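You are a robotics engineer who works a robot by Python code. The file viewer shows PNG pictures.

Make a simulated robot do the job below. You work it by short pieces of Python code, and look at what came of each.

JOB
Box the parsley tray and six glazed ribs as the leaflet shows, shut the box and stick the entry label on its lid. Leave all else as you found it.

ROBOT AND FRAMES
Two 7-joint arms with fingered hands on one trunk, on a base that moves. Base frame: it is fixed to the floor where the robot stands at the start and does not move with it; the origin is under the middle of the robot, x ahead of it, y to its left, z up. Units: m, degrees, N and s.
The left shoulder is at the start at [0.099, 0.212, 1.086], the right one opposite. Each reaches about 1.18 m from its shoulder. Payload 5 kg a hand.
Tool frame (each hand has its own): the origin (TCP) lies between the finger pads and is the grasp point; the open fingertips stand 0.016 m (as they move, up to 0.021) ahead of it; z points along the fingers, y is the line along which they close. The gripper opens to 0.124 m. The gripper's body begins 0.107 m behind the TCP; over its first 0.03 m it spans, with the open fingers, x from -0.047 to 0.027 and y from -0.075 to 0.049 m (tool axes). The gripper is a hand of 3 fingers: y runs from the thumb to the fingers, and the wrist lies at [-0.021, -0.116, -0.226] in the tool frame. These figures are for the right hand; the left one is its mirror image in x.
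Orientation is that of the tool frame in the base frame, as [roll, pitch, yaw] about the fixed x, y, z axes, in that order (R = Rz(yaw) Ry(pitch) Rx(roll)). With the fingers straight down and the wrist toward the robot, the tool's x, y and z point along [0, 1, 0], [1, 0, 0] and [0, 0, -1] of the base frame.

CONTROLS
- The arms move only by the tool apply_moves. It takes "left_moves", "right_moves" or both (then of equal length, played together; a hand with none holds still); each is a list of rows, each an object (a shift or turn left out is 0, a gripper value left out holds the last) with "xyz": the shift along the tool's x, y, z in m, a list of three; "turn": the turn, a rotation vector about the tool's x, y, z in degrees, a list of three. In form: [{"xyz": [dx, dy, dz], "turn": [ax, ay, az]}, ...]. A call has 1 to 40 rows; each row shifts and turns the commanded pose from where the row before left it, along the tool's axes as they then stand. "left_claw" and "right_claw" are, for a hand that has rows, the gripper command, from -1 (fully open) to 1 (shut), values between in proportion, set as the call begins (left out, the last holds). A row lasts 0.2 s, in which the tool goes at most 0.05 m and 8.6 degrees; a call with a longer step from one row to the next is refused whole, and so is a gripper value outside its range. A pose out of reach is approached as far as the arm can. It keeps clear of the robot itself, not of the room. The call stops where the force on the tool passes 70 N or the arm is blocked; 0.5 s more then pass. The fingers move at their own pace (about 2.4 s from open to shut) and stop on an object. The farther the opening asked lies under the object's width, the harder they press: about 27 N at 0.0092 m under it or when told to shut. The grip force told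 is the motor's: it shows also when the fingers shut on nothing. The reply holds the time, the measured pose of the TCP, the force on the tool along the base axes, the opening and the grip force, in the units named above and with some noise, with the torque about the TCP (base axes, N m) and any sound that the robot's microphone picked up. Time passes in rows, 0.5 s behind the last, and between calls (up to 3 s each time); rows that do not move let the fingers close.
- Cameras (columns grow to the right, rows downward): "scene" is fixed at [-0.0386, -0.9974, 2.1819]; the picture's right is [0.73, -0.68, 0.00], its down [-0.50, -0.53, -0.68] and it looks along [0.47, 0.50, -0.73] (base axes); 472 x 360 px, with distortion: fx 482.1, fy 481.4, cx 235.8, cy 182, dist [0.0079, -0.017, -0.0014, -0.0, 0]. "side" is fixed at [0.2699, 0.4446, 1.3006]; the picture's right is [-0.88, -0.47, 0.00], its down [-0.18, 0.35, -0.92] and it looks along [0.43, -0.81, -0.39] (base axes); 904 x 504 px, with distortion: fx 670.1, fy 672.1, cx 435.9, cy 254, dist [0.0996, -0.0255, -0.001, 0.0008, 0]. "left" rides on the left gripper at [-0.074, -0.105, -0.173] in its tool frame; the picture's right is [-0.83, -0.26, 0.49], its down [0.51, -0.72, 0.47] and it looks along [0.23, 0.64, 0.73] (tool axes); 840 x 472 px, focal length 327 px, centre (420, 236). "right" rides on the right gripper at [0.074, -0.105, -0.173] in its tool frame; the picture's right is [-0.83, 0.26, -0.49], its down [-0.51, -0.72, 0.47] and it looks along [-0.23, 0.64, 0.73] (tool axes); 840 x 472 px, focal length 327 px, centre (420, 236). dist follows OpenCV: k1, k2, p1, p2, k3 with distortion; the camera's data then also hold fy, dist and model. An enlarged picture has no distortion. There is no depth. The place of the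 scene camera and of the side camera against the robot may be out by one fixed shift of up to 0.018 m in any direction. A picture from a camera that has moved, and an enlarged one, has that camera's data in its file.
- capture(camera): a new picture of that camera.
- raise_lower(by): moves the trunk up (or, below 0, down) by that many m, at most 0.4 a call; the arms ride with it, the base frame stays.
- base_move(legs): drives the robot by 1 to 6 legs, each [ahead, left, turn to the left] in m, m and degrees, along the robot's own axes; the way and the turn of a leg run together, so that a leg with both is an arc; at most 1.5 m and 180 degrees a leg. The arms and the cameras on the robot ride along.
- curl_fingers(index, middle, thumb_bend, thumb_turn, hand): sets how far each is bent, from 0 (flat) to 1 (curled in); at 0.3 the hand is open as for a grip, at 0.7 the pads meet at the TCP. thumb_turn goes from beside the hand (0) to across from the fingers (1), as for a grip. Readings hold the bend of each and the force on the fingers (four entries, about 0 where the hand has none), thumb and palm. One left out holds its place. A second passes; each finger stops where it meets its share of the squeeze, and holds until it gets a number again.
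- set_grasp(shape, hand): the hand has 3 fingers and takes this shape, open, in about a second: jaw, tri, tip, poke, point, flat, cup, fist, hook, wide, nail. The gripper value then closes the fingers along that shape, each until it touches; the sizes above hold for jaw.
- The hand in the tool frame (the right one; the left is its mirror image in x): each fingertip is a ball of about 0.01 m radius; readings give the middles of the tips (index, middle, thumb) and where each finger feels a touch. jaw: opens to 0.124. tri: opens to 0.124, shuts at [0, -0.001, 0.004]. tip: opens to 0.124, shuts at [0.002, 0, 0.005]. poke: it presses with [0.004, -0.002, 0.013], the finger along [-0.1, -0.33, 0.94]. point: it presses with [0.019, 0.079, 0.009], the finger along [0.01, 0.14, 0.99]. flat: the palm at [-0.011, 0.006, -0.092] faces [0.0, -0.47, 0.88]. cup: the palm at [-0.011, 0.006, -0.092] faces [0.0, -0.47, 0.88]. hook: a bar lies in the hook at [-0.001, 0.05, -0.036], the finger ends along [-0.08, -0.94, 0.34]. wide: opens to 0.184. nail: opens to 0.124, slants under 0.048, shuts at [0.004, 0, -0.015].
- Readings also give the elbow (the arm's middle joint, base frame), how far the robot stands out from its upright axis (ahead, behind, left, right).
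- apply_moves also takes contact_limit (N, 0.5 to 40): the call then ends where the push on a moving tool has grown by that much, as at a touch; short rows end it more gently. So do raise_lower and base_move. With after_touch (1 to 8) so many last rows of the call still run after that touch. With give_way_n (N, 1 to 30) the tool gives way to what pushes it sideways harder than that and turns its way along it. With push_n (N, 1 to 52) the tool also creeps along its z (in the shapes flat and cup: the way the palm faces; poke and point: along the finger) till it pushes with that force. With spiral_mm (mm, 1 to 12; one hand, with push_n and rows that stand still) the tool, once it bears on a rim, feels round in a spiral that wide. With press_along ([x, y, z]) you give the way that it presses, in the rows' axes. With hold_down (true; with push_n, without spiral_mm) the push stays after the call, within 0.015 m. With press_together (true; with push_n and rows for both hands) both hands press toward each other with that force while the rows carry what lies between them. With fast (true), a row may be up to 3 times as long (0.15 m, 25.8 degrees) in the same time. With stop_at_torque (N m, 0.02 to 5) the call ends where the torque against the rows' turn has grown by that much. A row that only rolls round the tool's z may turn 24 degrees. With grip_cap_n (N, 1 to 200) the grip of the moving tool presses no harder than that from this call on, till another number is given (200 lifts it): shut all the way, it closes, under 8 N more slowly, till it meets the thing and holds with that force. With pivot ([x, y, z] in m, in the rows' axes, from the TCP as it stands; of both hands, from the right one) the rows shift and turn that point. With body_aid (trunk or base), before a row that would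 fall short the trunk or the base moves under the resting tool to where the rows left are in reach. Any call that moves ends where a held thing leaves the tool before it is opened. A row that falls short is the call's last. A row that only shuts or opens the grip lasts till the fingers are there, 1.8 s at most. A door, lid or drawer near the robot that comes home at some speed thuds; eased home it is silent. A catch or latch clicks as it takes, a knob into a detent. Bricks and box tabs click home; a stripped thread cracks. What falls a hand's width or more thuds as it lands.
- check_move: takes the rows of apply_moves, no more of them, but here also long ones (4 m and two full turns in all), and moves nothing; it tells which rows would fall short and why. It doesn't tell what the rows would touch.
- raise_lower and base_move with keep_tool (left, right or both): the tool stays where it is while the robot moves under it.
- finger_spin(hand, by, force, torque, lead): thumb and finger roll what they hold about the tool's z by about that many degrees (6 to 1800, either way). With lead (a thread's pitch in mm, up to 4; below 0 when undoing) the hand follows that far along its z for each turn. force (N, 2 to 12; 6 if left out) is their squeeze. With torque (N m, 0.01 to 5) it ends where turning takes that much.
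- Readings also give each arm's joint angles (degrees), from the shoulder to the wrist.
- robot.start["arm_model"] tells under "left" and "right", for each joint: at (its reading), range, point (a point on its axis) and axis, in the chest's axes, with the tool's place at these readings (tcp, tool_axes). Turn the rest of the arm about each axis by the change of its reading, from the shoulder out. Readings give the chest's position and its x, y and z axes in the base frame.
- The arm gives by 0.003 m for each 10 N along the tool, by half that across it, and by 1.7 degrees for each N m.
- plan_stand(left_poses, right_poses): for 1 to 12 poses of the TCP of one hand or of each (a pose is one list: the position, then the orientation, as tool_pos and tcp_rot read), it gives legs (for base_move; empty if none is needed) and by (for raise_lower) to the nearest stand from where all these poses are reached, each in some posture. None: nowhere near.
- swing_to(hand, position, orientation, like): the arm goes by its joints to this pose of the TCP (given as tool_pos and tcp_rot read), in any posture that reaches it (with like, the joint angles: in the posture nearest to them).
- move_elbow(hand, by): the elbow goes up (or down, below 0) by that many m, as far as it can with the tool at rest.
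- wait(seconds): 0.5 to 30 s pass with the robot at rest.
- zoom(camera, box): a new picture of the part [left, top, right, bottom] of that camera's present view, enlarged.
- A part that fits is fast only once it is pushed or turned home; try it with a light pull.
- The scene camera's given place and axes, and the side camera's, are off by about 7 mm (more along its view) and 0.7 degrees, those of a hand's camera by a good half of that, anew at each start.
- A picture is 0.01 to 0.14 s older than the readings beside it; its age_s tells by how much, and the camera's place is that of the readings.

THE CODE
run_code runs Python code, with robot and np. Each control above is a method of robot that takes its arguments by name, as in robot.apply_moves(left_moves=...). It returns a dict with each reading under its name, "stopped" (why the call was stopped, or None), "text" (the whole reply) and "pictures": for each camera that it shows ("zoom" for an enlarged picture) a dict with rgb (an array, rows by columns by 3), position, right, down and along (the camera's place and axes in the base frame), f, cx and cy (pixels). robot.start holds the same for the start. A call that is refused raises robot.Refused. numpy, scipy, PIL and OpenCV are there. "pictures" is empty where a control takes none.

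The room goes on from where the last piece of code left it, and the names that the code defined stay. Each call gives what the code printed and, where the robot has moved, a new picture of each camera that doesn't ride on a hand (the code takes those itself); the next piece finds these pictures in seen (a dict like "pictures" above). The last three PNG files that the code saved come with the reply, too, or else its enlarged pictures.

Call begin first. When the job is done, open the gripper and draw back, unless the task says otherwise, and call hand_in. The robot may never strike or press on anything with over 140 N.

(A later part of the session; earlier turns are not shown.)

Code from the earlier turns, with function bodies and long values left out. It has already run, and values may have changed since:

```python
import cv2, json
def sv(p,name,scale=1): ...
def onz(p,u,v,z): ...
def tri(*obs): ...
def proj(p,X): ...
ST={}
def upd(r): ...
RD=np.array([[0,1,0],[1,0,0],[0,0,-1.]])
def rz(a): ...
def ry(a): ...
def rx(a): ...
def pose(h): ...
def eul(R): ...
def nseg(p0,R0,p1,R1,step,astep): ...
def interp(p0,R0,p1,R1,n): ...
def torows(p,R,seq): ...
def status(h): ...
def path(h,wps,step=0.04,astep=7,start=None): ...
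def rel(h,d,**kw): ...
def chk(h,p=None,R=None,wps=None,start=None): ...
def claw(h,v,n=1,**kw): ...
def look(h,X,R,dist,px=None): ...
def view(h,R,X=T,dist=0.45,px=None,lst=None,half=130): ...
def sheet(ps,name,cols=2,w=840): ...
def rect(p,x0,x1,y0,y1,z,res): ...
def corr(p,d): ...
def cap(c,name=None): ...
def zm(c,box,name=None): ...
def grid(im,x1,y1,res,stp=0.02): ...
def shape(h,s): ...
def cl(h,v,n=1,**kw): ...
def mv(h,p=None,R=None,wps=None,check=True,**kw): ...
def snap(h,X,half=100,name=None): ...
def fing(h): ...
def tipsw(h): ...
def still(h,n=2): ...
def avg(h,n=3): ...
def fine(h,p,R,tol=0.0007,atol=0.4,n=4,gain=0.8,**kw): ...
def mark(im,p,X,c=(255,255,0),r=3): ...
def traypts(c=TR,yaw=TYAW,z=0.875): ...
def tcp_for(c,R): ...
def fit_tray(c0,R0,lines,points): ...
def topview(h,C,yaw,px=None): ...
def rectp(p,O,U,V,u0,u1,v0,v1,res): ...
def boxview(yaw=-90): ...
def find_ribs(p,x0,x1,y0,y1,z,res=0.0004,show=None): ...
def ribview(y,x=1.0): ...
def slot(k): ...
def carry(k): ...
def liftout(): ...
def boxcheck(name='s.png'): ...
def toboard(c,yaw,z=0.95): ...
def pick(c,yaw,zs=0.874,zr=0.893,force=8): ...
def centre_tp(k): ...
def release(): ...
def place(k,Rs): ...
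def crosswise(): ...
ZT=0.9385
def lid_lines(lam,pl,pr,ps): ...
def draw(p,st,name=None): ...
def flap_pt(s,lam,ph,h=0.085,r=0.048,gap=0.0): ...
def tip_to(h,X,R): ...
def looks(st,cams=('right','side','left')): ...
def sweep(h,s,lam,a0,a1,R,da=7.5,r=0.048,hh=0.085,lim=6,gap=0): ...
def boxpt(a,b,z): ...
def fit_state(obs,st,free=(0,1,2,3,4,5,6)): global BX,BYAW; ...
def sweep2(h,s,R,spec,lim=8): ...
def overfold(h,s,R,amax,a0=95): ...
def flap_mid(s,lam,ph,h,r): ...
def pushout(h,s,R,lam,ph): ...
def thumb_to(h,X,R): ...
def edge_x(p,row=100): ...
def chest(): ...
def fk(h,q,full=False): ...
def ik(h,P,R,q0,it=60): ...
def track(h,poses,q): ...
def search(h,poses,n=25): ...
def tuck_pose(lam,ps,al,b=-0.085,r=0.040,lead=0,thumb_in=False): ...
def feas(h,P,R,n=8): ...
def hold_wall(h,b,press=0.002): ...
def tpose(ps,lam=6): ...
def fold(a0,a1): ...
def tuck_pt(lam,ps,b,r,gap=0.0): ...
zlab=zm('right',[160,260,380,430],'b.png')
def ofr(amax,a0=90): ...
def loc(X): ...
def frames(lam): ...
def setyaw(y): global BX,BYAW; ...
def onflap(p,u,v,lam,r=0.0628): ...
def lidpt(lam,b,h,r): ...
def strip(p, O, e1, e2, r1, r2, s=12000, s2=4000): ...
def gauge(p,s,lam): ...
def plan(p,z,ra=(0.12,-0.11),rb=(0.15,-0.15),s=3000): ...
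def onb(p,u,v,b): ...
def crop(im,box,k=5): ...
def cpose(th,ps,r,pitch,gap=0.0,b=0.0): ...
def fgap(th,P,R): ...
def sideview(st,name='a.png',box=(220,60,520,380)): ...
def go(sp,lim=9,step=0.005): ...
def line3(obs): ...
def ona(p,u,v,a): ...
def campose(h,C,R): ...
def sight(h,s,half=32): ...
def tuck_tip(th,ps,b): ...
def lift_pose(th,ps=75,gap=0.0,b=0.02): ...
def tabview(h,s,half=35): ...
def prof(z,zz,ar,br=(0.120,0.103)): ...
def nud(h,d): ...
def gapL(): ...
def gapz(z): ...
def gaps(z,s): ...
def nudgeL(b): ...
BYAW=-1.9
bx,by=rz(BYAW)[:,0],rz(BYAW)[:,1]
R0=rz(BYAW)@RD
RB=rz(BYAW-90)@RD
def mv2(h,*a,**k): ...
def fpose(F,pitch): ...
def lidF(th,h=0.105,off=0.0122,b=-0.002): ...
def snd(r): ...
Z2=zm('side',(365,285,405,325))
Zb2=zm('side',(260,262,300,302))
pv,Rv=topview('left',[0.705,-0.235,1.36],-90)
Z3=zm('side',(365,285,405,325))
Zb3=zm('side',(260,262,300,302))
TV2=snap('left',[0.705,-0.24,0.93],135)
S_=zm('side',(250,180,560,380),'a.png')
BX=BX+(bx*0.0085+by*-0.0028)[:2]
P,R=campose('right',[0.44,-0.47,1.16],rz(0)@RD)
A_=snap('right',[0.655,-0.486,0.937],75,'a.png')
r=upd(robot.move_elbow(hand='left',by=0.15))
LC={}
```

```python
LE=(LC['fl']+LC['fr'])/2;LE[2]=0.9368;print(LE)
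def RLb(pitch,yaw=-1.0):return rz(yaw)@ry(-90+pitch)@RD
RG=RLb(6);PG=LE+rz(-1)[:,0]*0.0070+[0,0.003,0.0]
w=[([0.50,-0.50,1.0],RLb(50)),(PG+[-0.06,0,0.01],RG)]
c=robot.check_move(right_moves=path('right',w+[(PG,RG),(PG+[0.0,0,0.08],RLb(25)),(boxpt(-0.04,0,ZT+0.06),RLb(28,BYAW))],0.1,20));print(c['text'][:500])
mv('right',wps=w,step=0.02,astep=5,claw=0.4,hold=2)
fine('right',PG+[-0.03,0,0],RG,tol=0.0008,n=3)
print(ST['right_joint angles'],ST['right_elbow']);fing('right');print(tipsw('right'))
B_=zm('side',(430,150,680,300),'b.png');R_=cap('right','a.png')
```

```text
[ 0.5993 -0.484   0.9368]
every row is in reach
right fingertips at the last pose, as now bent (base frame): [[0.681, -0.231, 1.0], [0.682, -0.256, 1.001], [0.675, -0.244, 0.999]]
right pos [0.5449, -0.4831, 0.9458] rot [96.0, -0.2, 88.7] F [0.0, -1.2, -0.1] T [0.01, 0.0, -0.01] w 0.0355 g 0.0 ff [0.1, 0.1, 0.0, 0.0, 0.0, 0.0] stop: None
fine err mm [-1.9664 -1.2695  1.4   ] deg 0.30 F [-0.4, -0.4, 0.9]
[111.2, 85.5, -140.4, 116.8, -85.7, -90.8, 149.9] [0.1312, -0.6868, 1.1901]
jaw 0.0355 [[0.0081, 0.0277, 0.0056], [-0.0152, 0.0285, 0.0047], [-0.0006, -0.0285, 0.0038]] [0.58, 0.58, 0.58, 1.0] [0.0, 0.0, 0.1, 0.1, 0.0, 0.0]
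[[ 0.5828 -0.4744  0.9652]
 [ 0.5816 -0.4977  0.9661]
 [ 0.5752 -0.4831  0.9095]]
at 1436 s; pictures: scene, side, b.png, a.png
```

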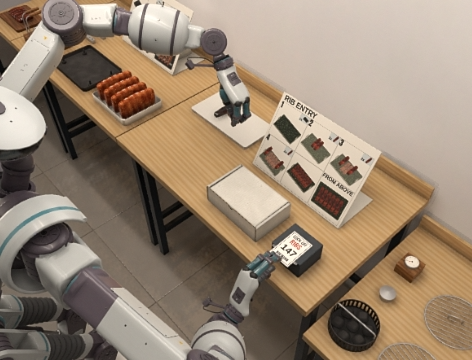

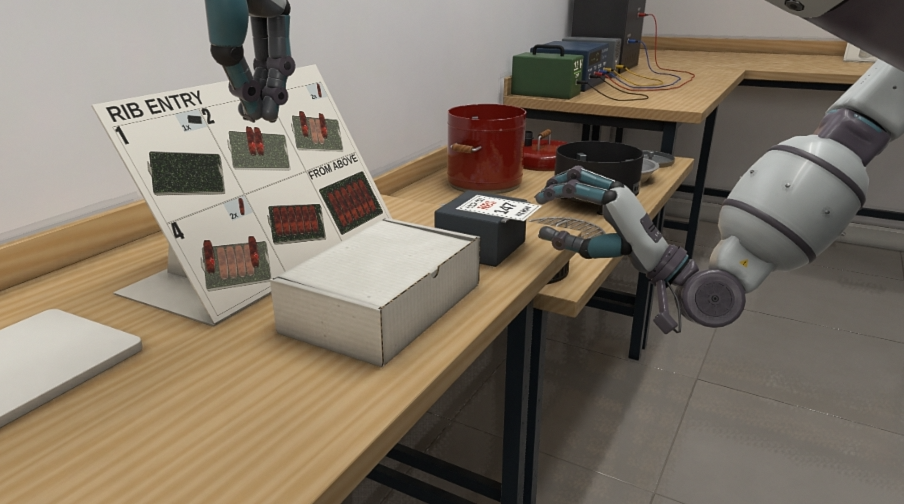

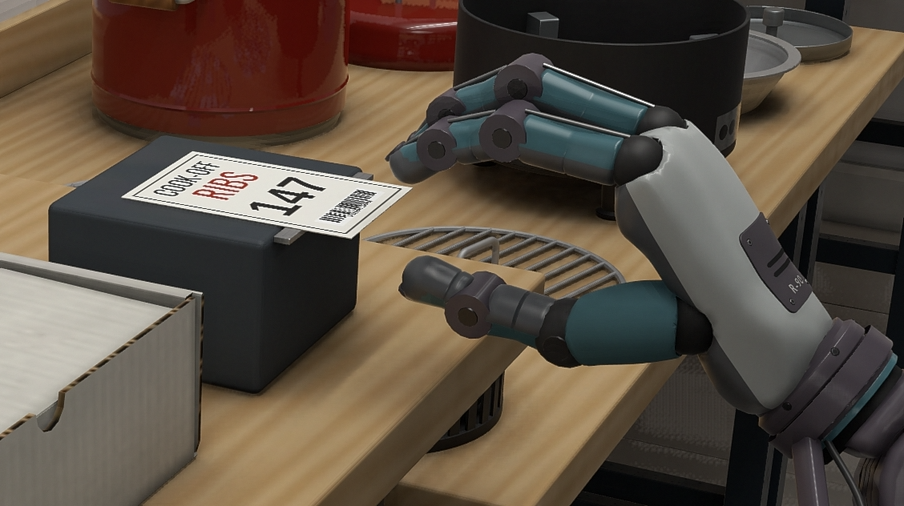

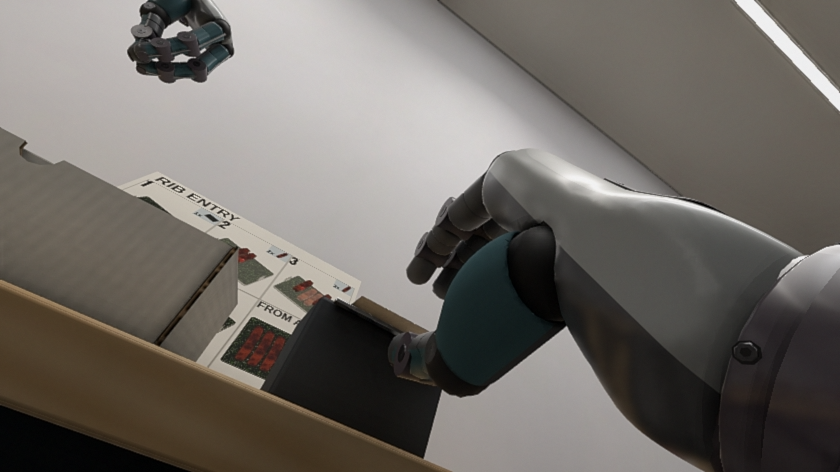

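```python
r=mv('right',PG+[-0.004,0,0],RG,step=0.006,contact_limit=2.5,hold=1)
fine('right',PG,RG,tol=0.0007,n=4,gain=0.7)
print(tipsw('right'),ST['right_finger forces'])
z=zm('right',[330,200,510,400]);im=z['rgb'].copy()
for k in('fl','fr','barL','barR'):cv2.circle(im,tuple(int(q) for q in proj(z,LC[k])[0]),4,(0,255,255),1)
sv(im,'a.png');B_=zm('side',(470,165,590,265),'b.png')
c=robot.check_move(right_moves=path('right',[(PG+[0.0,0,0.08],RLb(25)),(boxpt(-0.04,0,ZT+0.06),RLb(28,BYAW))],0.1,20));print(c['text'][:300])
```

```text
right pos [0.6016, -0.4809, 0.9367] rot [95.9, -0.2, 88.8] F [0.9, -0.3, -0.9] T [0.02, -0.01, -0.02] w 0.0355 g 0.1 ff [0.0, 0.0, 0.0, 0.1, 0.0, 0.0] stop: None
fine err mm [0.4336 1.1305 0.2   ] deg 0.14 F [-0.3, -0.2, 0.0]
[[ 0.6153 -0.4721  0.964 ]
 [ 0.6141 -0.4954  0.9648]
 [ 0.6075 -0.4806  0.9083]] [0.0, 0.0, 0.0, 0.1, 0.0, 0.1]
every row is in reach
right fingertips at the last pose, as now bent (base frame): [[0.693, -0.229, 1.019], [0.692, -0.252, 1.019], [0.664, -0.236, 0.97]]
at 1440 s; pictures: scene, side, a.png, b.png
```

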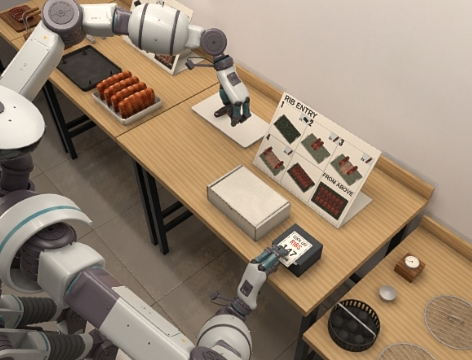

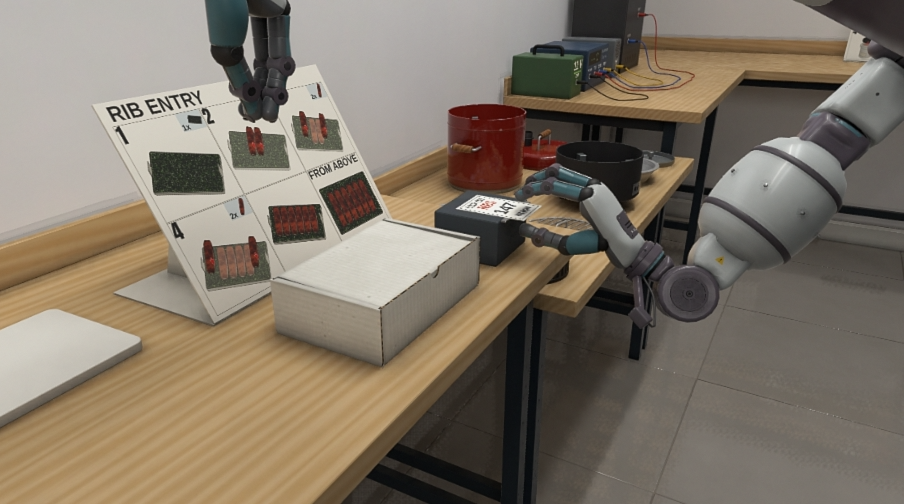

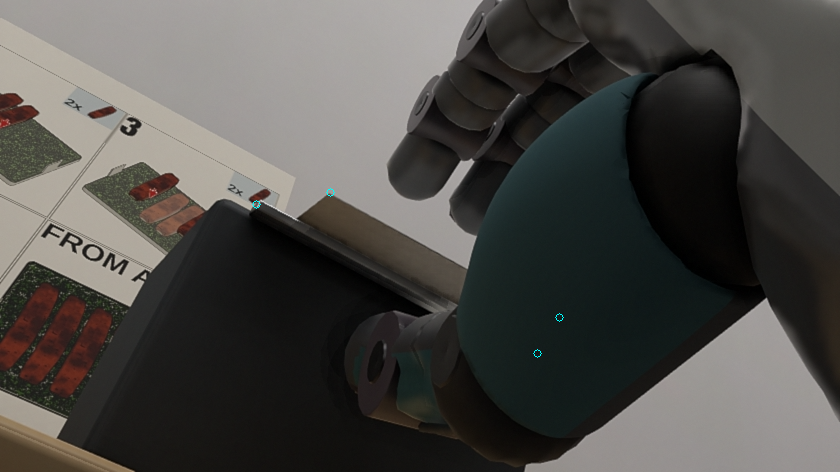

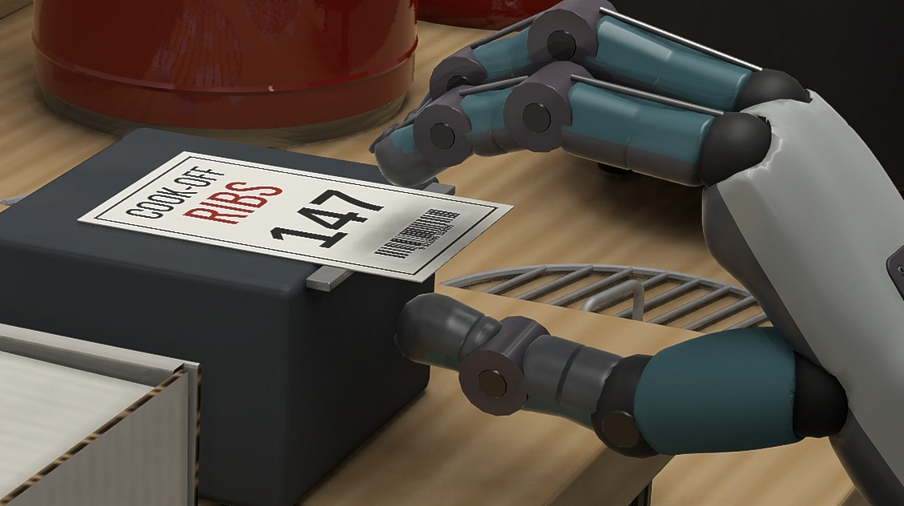

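```python
r=cl('right',1,8,grip_cap_n=15);print(r.get('right_touch'),r.get('right_mean force'),snd(r));fing('right');status('right');print(tipsw('right'))
z=zm('right',[330,200,510,400],'a.png');B_=zm('side',(470,165,590,265),'b.png')
```

```text
[[0.0092, -0.0012, 0.0064], [-0.0151, -0.002, 0.0058], [-0.0001, -0.002, 0.0022]] [-0.11, 0.07, 0.97] []
jaw 0.0 [[0.0084, 0.0051, 0.0046], [-0.0155, 0.006, 0.0052], [0.0001, -0.0096, 0.0032]] [0.7, 0.71, 0.7, 1.0] [9.5, 5.5, 0.0, 0.1, 12.7, 0.0]
right pos [0.6063, -0.4801, 0.9375] rot [95.8, 0.3, 89.0] F [-0.5, -0.1, 1.9] T [-0.02, -0.06, 0.01] w 0.0 g 14.7 ff [9.5, 5.5, 0.0, 0.1, 12.7, 0.0] stop: None
[[ 0.6115 -0.4718  0.9421]
 [ 0.6118 -0.4957  0.943 ]
 [ 0.6085 -0.4801  0.9276]]
at 1443 s; pictures: scene, side, a.png, b.png
```

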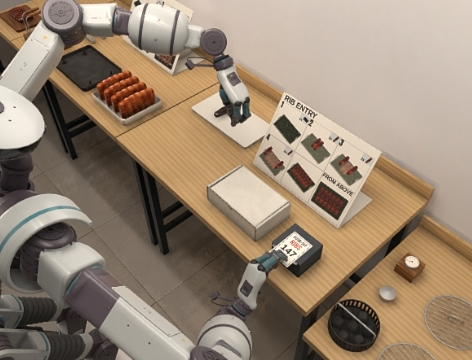

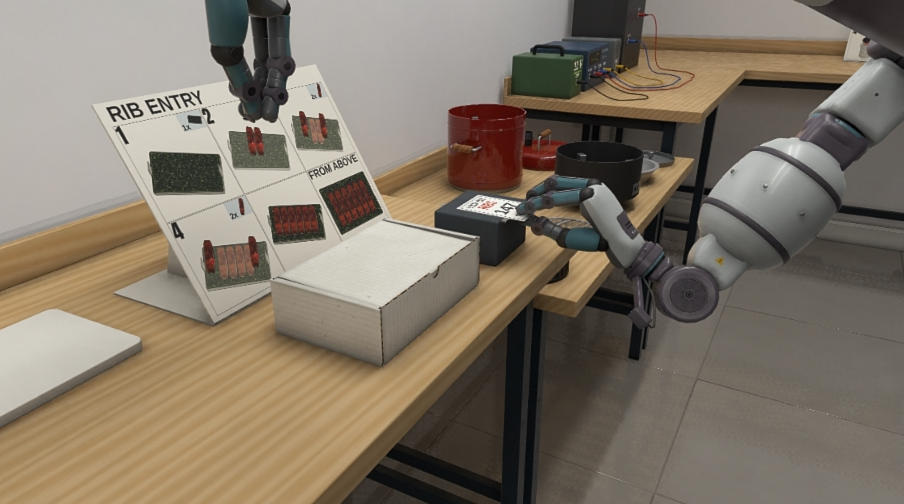

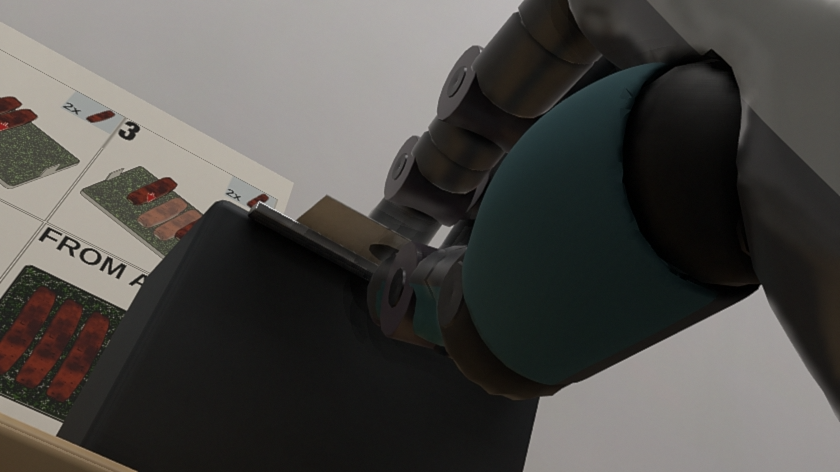

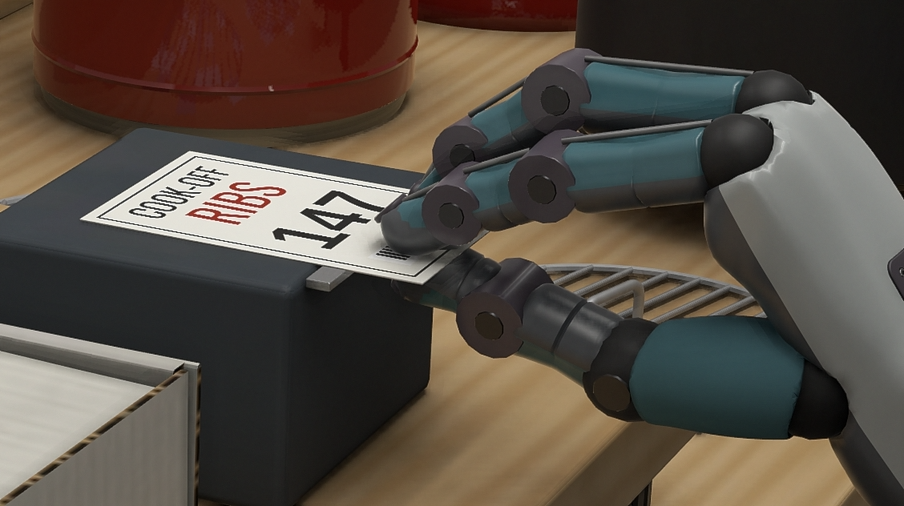

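```python
p0,Rg=pose('right');far=p0+rz(-1)[:,0]*0.106
def peel(a):
    Q=rz(-1)@ry(a)@rz(1);return far+Q@(p0-far),Q@Rg
r=mv('right',wps=[peel(a) for a in(3,6,9)],step=0.002,astep=1.5,contact_limit=8,hold=3);print(r.get('right_touch'),r.get('right_mean force'),snd(r))
z=zm('right',[300,170,540,400],'a.png');B_=zm('side',(450,150,590,265),'b.png')
```

```text
right pos [0.6073, -0.4793, 0.9531] rot [104.9, 0.1, 88.9] F [0.3, -0.2, -0.1] T [0.01, -0.06, 0.0] w 0.0 g 14.9 ff [9.3, 4.3, 0.1, 0.1, 13.1, 0.0] stop: None
[[0.0079, -0.0023, 0.0065], [-0.0154, -0.0018, 0.0073], [-0.0004, -0.0034, 0.0027]] [0.3, 0.36, 0.51] []
at 1446 s; pictures: scene, side, a.png, b.png
```

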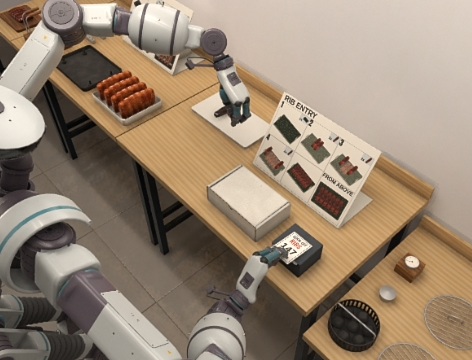

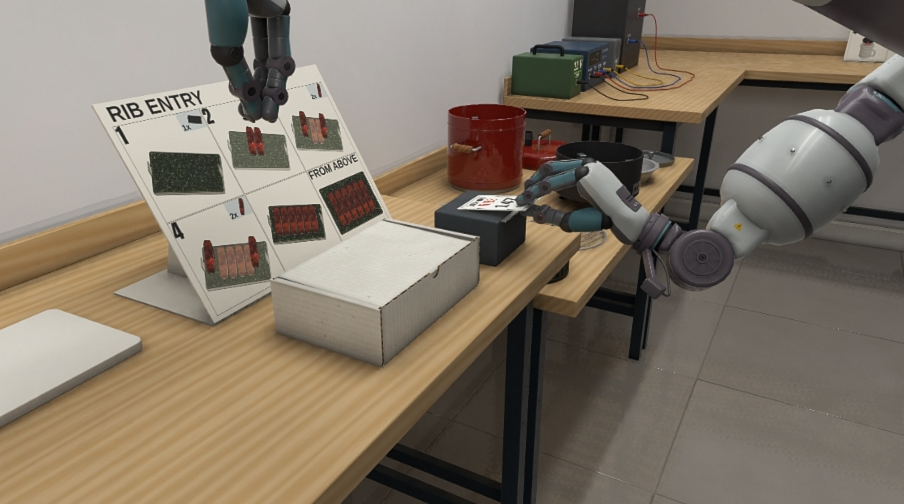

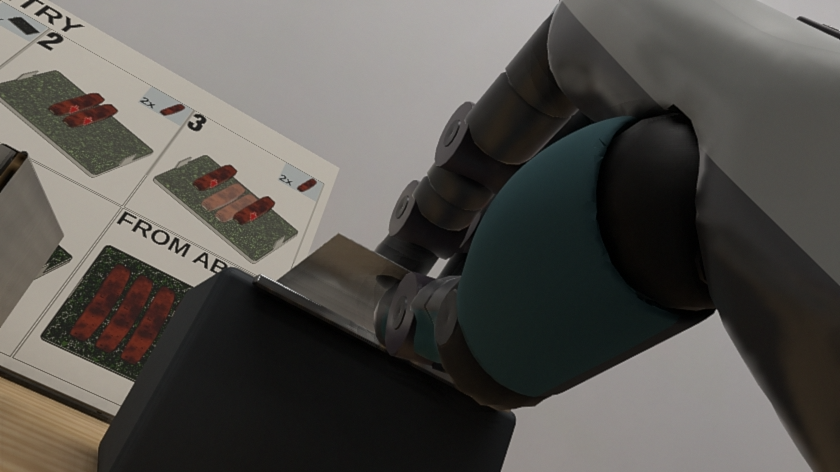

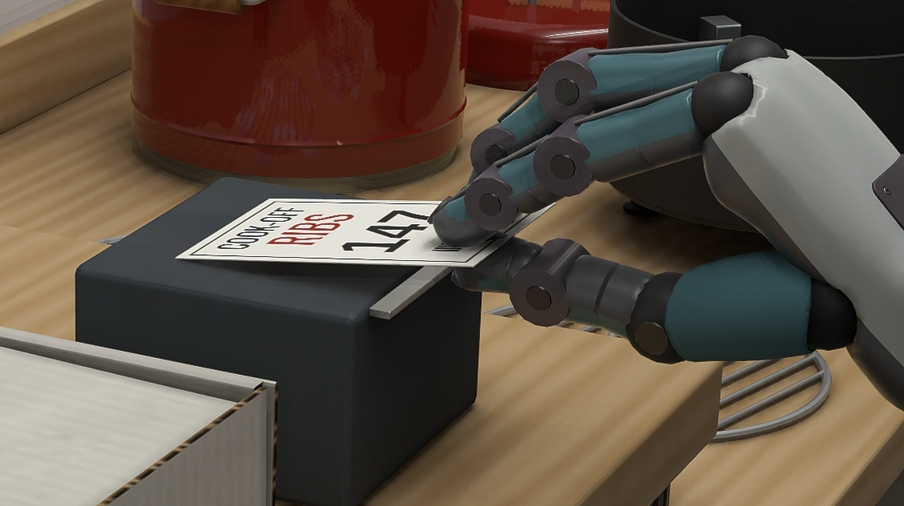

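```python
r=rel('right',[0,0,0.06],step=0.004,contact_limit=6,hold=3);print(r.get('right_touch'),r.get('right_mean force'),snd(r))
z=zm('right',[280,170,540,420],'a.png');B_=zm('side',(440,120,590,250),'b.png');C_=zm('scene',(250,210,330,280),'c.png')
```

```text
right pos [0.6091, -0.4811, 1.0111] rot [105.0, 0.1, 88.9] F [0.1, -0.3, 0.6] T [0.01, -0.01, -0.04] w 0.0 g 15.3 ff [9.0, 4.1, 0.1, 0.1, 13.2, 0.0] stop: None
[[0.0081, -0.0019, 0.0035], [-0.0146, -0.0023, 0.0037], [0.0, -0.002, 0.0039]] [0.12, -0.15, -0.11] []
at 1449 s; pictures: scene, side, a.png, b.png, c.png
```

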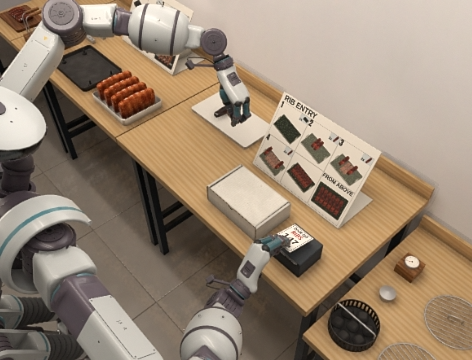

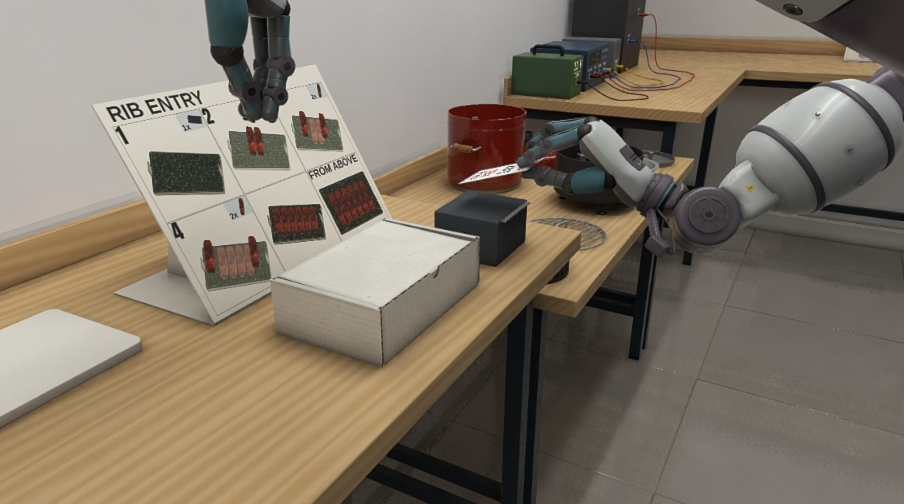

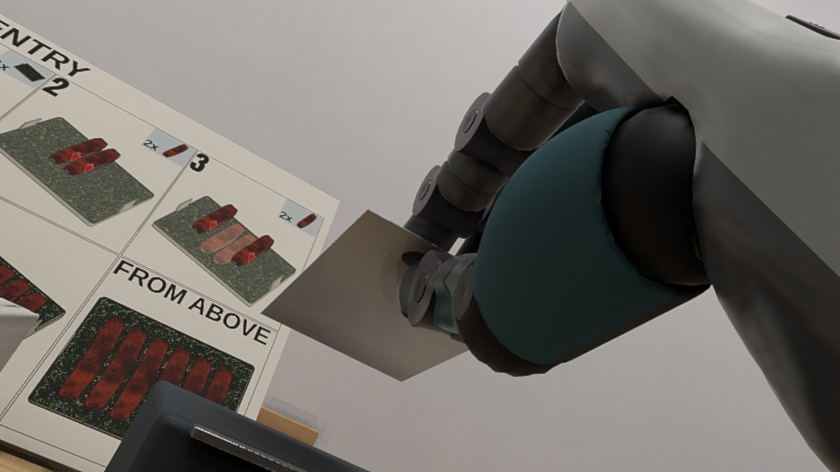

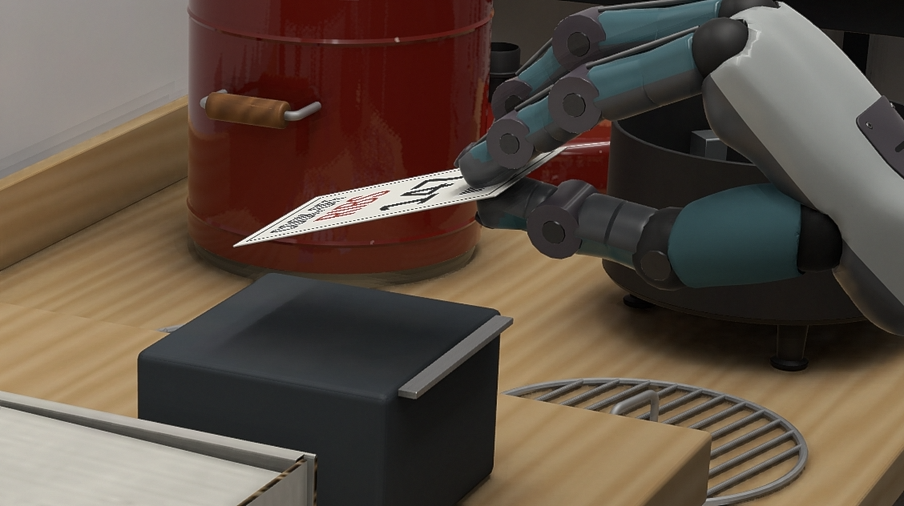

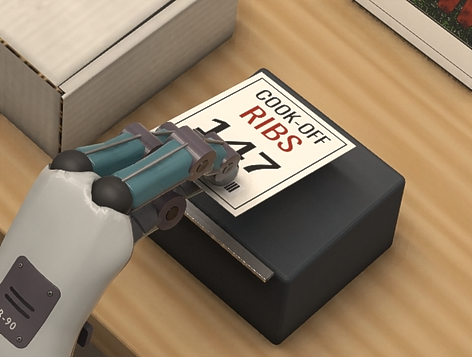

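```python
p_,R_h=pose('right');LT={}
for n,o in dict(fl=((z,369,209),(B_,497,196)),bl=((z,261,313),(B_,234,246)),br=((z,402,381),(B_,312,198))).items():
    X,e=tri(*o);LT[n]=R_h.T@(X-p_);print(n,X,e,LT[n])
d=LT['bl']-LT['fl'];e=LT['bl']-LT['br'];print(np.linalg.norm(d),np.linalg.norm(e),'tilt vs tool z',np.degrees(np.arctan2(-d[1],d[2])),'yaw',np.degrees(np.arctan2(d[0],d[2])),'roll',np.degrees(np.arctan2(e[1],e[0])))
```

```text
fl [ 0.5994 -0.4471  1.0143] [0.0002 0.0002] [ 0.0338  0.0005 -0.0109]
bl [ 0.7082 -0.4491  0.979 ] [0.0001 0.0001] [ 0.0339 -0.0054  0.1034]
br [ 0.7092 -0.5255  0.9791] [0.0004 0.0004] [-0.0424 -0.0048  0.1058]
0.11439534331186554 0.07642166208201975 tilt vs tool z 2.956897052453325 yaw 0.07049039731004374 roll -0.4464686108996713
at 1449 s; pictures: none, as the robot has not moved
```

```python
FAR=np.array([-0.0043,-0.0051,0.1046]);RLP=RLb(17,BYAW)
def labpose(a,b,z,R=None):
    R=RLP if R is None else R;return boxpt(a,b,z)-R@FAR,R
P,R=labpose(0.060,0.0,0.947)
mv('right',wps=[(pose('right')[0]+[0,0,0.02],None),(P+[0,0,0.05],R),(P,R)],step=0.015,astep=4,hold=2)
fine('right',P,R,tol=0.0008,n=3,gain=0.7);print(ST['right_joint angles'],ST['right_elbow'])
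shape('left','point');still('left',4);fing('left')
RP=rz(BYAW-90)@RD
mv('left',tip_to('left',boxpt(0.05,0.07,1.03),RP),RP,step=0.02,hold=2)
r=upd(robot.move_elbow(hand='left',by=0.12));print(ST['left_elbow'])
L_=snap('left',boxpt(0,-0.01,0.945),130,'a.png');B_=zm('side',(260,170,520,370),'b.png');C_=zm('scene',(200,155,300,250),'c.png')
```

```text
right pos [0.6741, -0.2305, 0.9858] rot [107.0, 0.1, 88.2] F [-0.7, 1.2, 0.0] T [-0.01, -0.02, 0.0] w 0.0 g 14.6 ff [9.0, 3.5, 0.0, 0.0, 12.6, 0.0] stop: None
fine err mm [0.055  0.648  0.2408] deg 0.17 F [-0.9, -0.1, 0.6]
[97.3, 63.2, -112.0, 129.6, -58.6, -87.0, 115.8] [0.2978, -0.6225, 1.129]
point 0.0 [[-0.0191, 0.0781, 0.0001], [0.0141, -0.0092, -0.0687], [-0.0235, 0.0364, -0.0331]] [0.28, 1.0, 1.0, 0.87] [0.0, 0.1, 0.0, 0.0, 0.0, 0.0]
left pos [0.7876, -0.0917, 1.0332] rot [-180.0, 0.1, -1.7] F [0.3, -0.3, 0.6] T [-0.01, 0.01, -0.05] w 0.0 g 0.0 ff [0.0, 0.0, 0.1, 0.0, 0.1, 0.0] stop: None
[0.5067, 0.2986, 1.4251]
at 1461 s; pictures: scene, side, a.png, b.png, c.png
```

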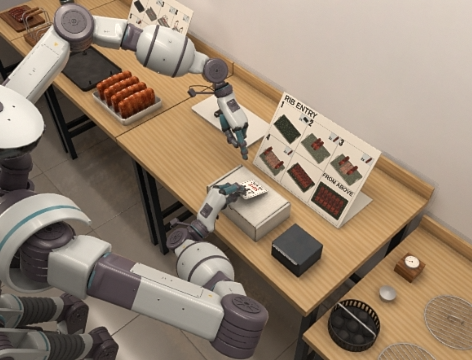

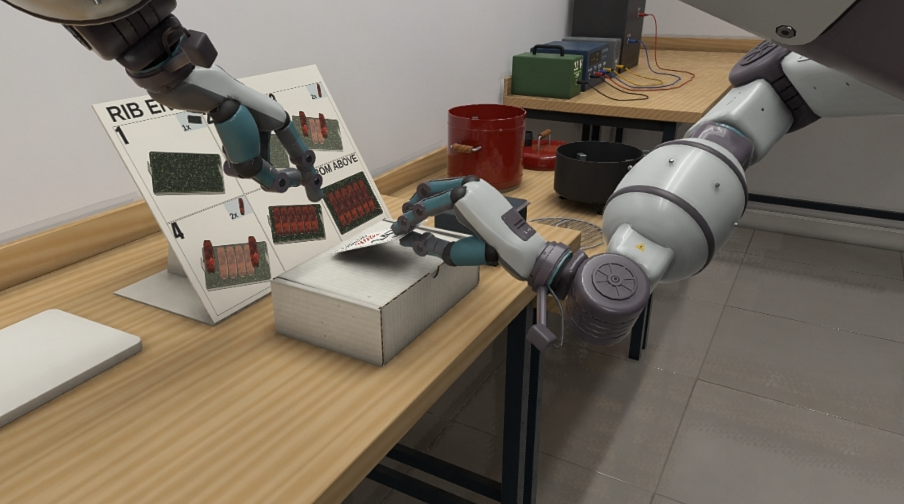

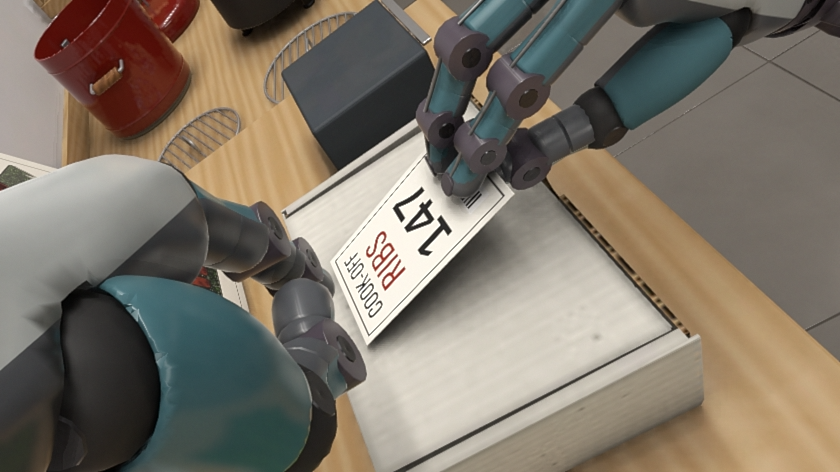

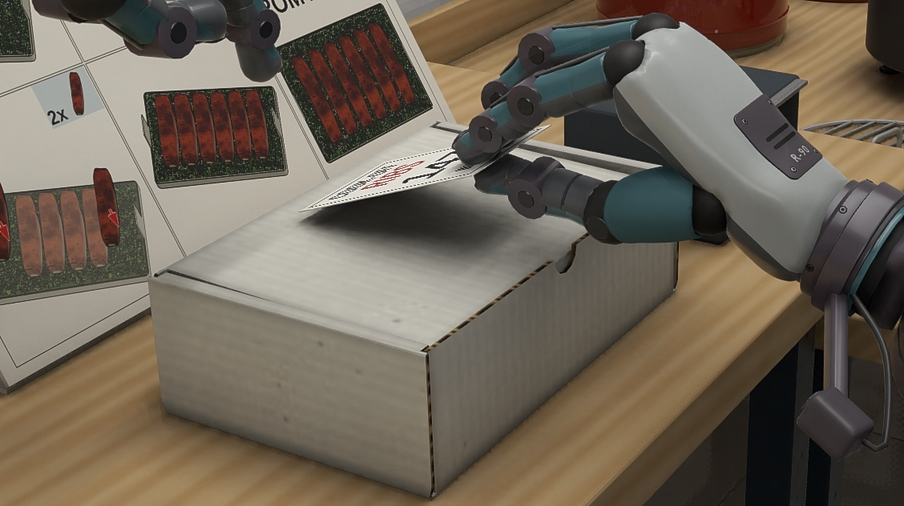

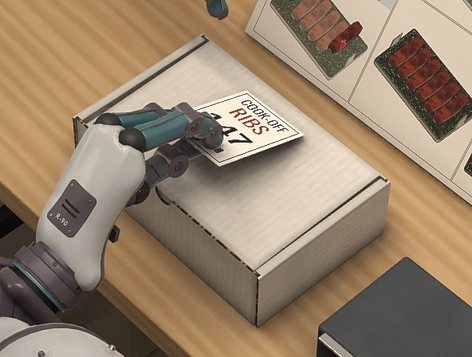

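```python
for n,o in dict(bl=((L_,368,345),(B_,299,211)),br=((L_,331,263),(B_,386,161)),fl=((L_,515,193),(B_,477,174)),wall_fl=((L_,700,336),(B_,427,352)),back_r=((L_,283,213),(B_,436,123))).items():
    X,e=tri(*o);print(n,loc(X),e)
print('lid fl',loc(onz(L_,675,328,0.932)),'lid back edge',loc(onz(L_,350,410,0.938)),loc(onz(B_,250,223,0.938)))
```

```text
bl [0.0563 0.0404 0.006 ] [0.0004 0.0004]
br [ 0.0573 -0.0362  0.0061] [0.0014 0.0014]
fl [-0.05    0.0366  0.0454] [0.0011 0.0011]
wall_fl [-0.0804  0.126  -0.0004] [0.0006 0.0006]
back_r [ 0.0789 -0.1188 -0.0012] [0. 0.]
lid fl [-0.0762  0.1146 -0.0065] lid back edge [ 0.0821  0.0692 -0.0005] [ 0.0783  0.0528 -0.0005]
at 1461 s; pictures: none, as the robot has not moved
```

```python
r=rel('right',bx*0.001+[0,0,-0.0085],step=0.002,contact_limit=3,hold=2);print(r.get('right_touch'),r.get('right_mean force'),snd(r))
mv('left',tip_to('left',boxpt(0.049,0.002,0.966),RP),RP,step=0.012,hold=1,quiet=True)
fine('left',tip_to('left',boxpt(0.049,0.002,0.960),RP),RP,tol=0.001,n=3,gain=0.7)
L_=snap('left',boxpt(0.02,0.0,0.945),85,'a.png');B_=zm('side',(290,190,450,300),'b.png');print(loc(tipsw('left')[0]),loc(tipsw('right')[2]))
```

```text
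right pos [0.6787, -0.2327, 0.9722] rot [107.1, 0.1, 88.2] F [-0.4, 0.2, -0.2] T [0.0, -0.03, -0.04] w 0.0 g 15.0 ff [9.0, 4.6, 0.0, 0.0, 13.5, 0.0] stop: None
[[0.0086, -0.0025, 0.0037], [-0.0152, -0.0006, 0.0042], [0.0005, -0.0028, 0.0029]] [-0.39, 0.11, 0.16] []
fine err mm [1.0621 0.4253 2.8   ] deg 0.30 F [0.5, 0.1, 0.9]
[0.0503 0.0024 0.0246] [-0.0362  0.005   0.0241]
at 1467 s; pictures: scene, side, a.png, b.png
```

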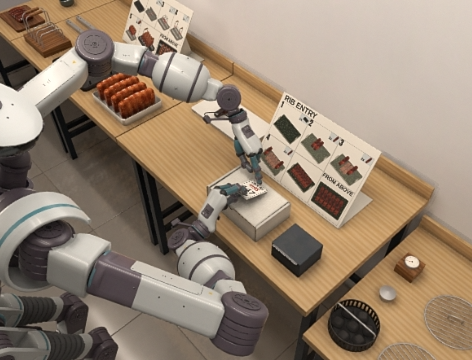

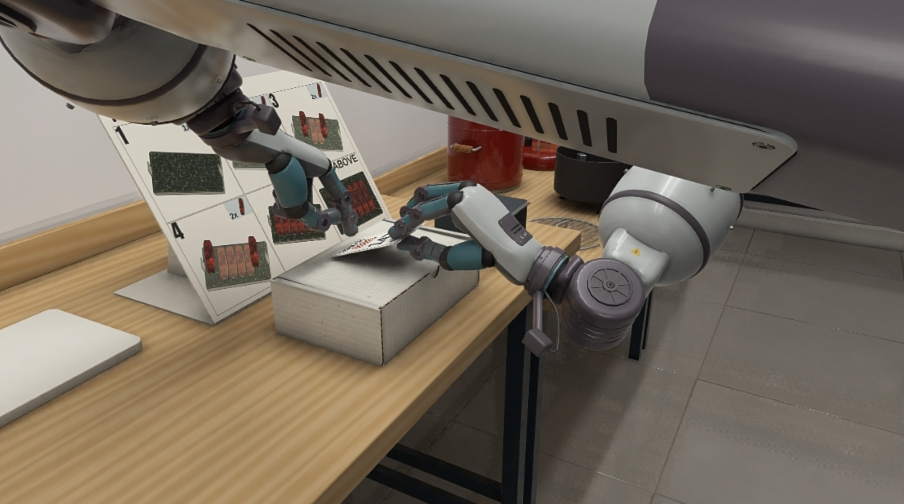

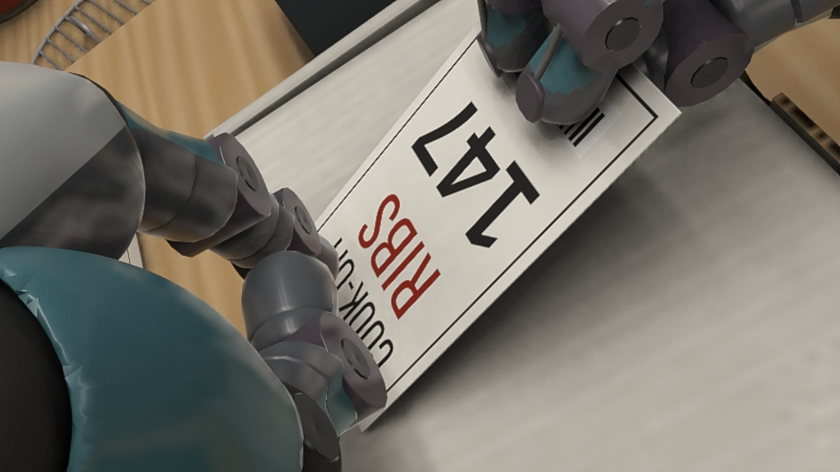

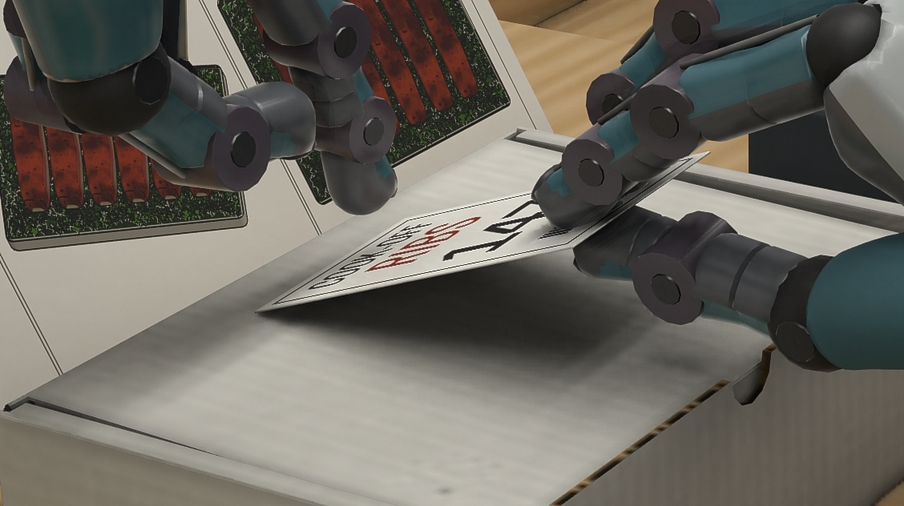

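```python
print('far corner',loc(onz(B_,256,312,0.938)),loc(onz(B_,409,218,0.938)))
r=rel('left',-bx*0.002+[0,0,-0.016],step=0.002,contact_limit=2.5,hold=0)
r=still('left',3);print(r.get('left_touch'),r.get('left_mean force'),loc(tipsw('left')[0]),r.get('right_mean force'),snd(r))
B_=zm('side',(290,190,450,300),'b.png')
```

```text
far corner [ 0.0597  0.0414 -0.0005] [ 0.0639 -0.0382 -0.0005]
left pos [0.7836, -0.1592, 0.9497] rot [179.8, 0.2, -1.7] F [-0.8, 0.6, 0.8] T [-0.04, 0.04, 0.02] w 0.1191 g 0.0 ff [0.8, 0.0, 0.0, 0.1, 0.1, 0.1] stop: stopped in row 8 (left hand): the force on the tool changed by as much as was asked; the commanded pose now lies on the row's line, as far along as the tool got
[[-0.025, 0.0836, 0.0085], None, None] [0.46, 0.43, 1.02] [0.0475 0.0032 0.0117] [-0.17, -0.06, 0.1] []
at 1470 s; pictures: scene, side, b.png
```

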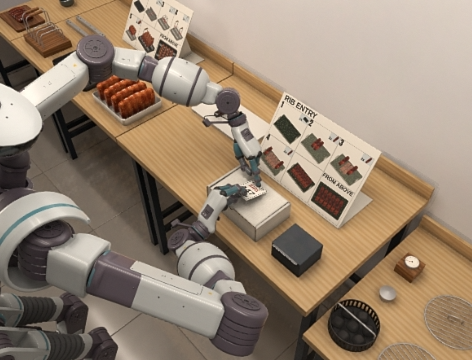

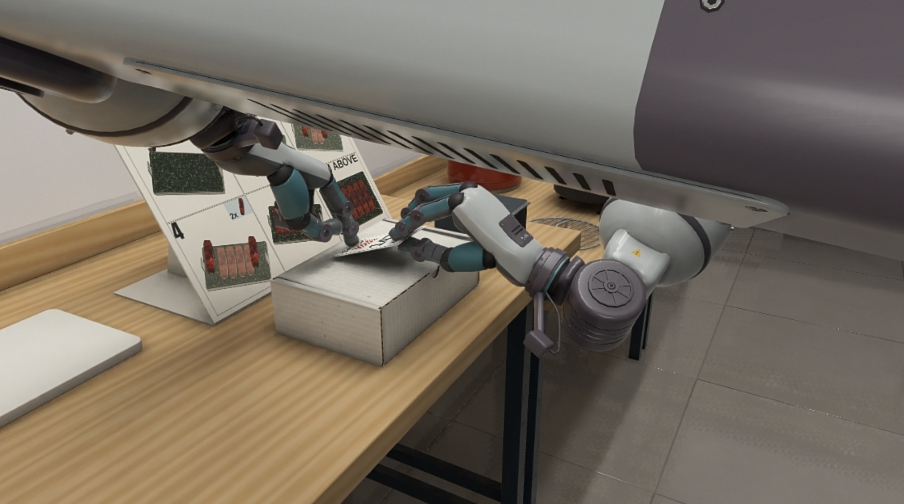

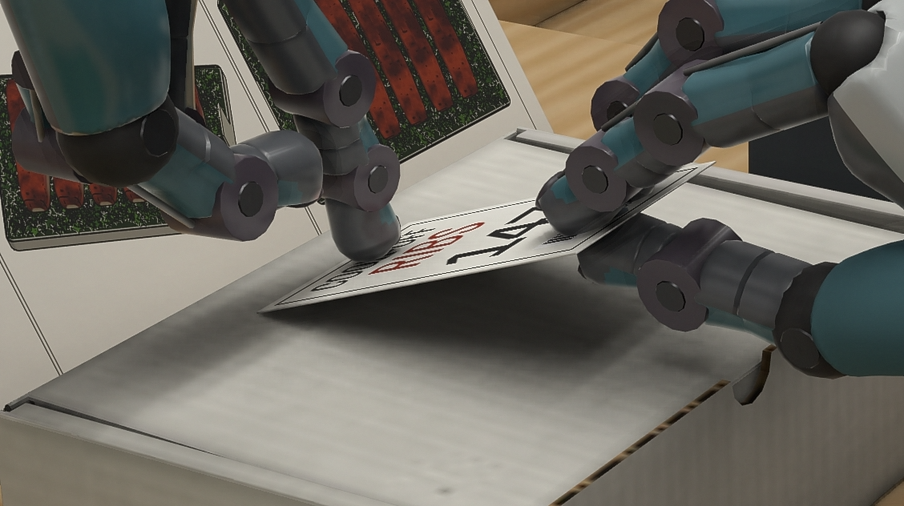

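```python
r=nud('left',[0,0,-0.001]);print(r.get('left_mean force'))
r=upd(robot.curl_fingers(hand='right',index=0.55,middle=0.55));fing('right');print(snd(r),loc(tipsw('right')[2]))
B1=zm('side',(290,190,450,300))
r=mv2('right',pose('right')[0]-bx*0.04+[0,0,-0.002],None,step=0.003,hold=3);print(snd(r),r.get('left_mean force'),r.get('right_touch'),loc(tipsw('right')[2]))
B2=zm('side',(290,190,450,300));sheet([B1,B2],'b.png',cols=1)
```

```text
[1.11, 0.03, 1.97]
fingers 0.0147 [[0.0089, 0.0181, 0.0073], [-0.0158, 0.0229, 0.0056], [0.0, -0.0101, 0.0029]] [0.63, 0.61, 0.69, 1.0] [0.0, 0.1, 0.0, 0.0, 0.6, 0.1]
[] [-0.0376  0.0034  0.0242]
right pos [0.6392, -0.2312, 0.9702] rot [107.1, 0.1, 88.0] F [-0.7, 0.0, -0.6] T [-0.03, -0.01, 0.02] w 0.0283 g 0.0 ff [0.0, 0.1, 0.1, 0.1, 0.0, 0.0] stop: None
[] [0.24, -0.01, 0.06] None [-0.0757  0.0038  0.0212]
at 1475 s; pictures: scene, side, b.png
```

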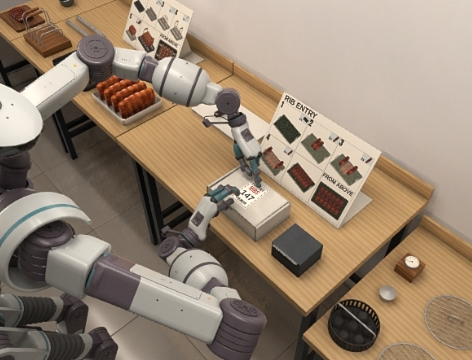

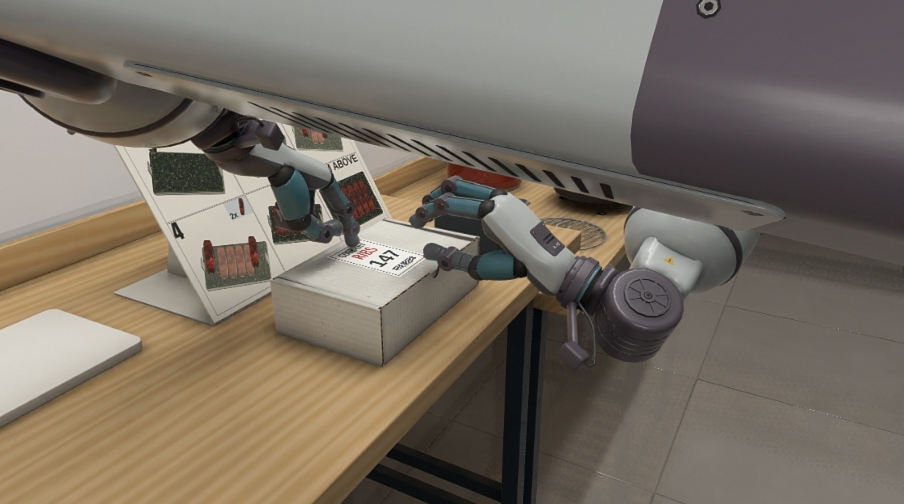

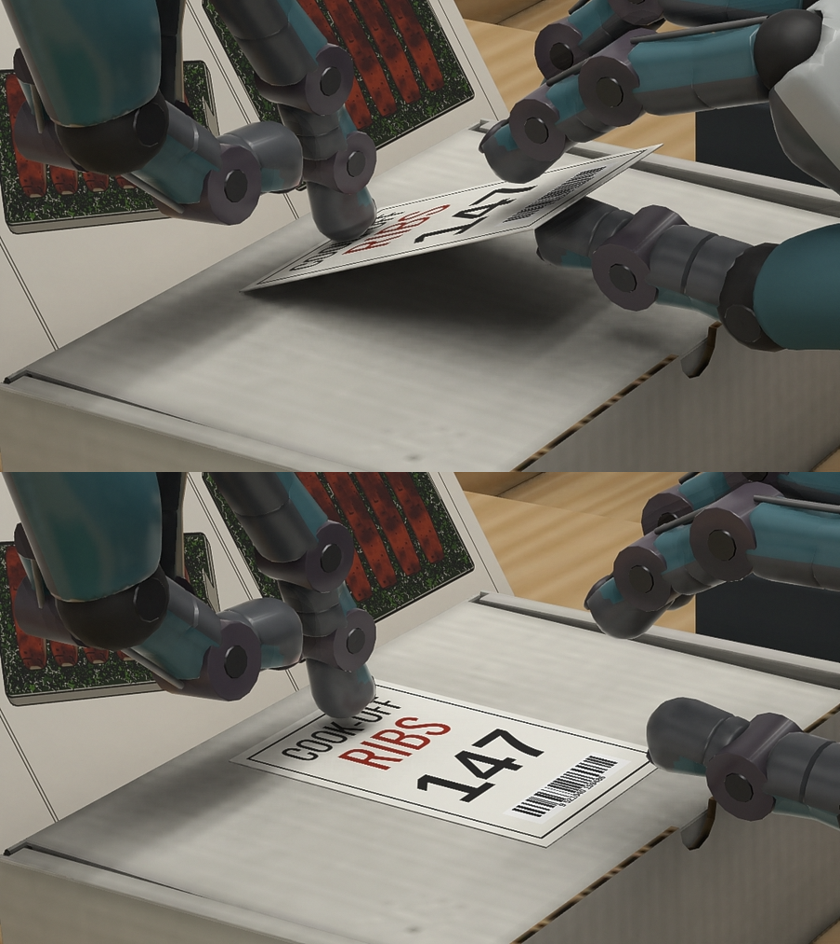

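```python
print([loc(onz(B2,u*904/840,(v)*506/472,0.936)) for u,v in[(228,762-472),(545,847-472)]])
mv2('right',pose('right')[0]+[-0.05,-0.10,0.06],None,step=0.02,quiet=True)
mv2('right',[0.56,-0.47,1.08],R0,step=0.03,quiet=True)
rel('left',[0,0,0.03],step=0.006,quiet=True)
P,R=campose('right',boxpt(-0.13,-0.04,ZT+0.30),R0)
mv('right',P,R,step=0.03,hold=2)
TV3=snap('right',boxpt(0,0,0.936),150);sv(plan(TV3,0.9355,ra=(0.11,-0.11)),'a.png');B_=zm('side',(260,200,500,370),'b.png')
```

```text
[array([ 0.0659,  0.0387, -0.0025]), array([-0.0518,  0.0422, -0.0025])]
right hand would fall short: row 1, 2, 3, 4 (row 1: joint 4 at its end (1 is at the shoulder); short by 0.009 m and 5.0 degrees; another posture of the arm reaches the last pose; with body_aid the robot looks for a place from which the rows are in reach)
right fingertips at the last pose, as now bent (base frame): [[0.593, -0.462, 1.075], [0.594, -0.487, 1.075], [0.551, -0.47, 1.077]]
Traceback (most recent call last):
  File "code211", line 3, in <module>
    mv2('right',[0.56,-0.47,1.08],R0,step=0.03,quiet=True)
    ~~~^^^^^^^^^^^^^^^^^^^^^^^^^^^^^^^^^^^^^^^^^^^^^^^^^^^
  File "code188", line 3, in mv2
    r=mv(h,*a,**k)
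  File "code18", line 7, in mv
    print(c['text']);raise RuntimeError('out of reach')
                     ^^^^^^^^^^^^^^^^^^^^^^^^^^^^^^^^^^
RuntimeError: out of reach
at 1477 s; pictures: scene, side
```

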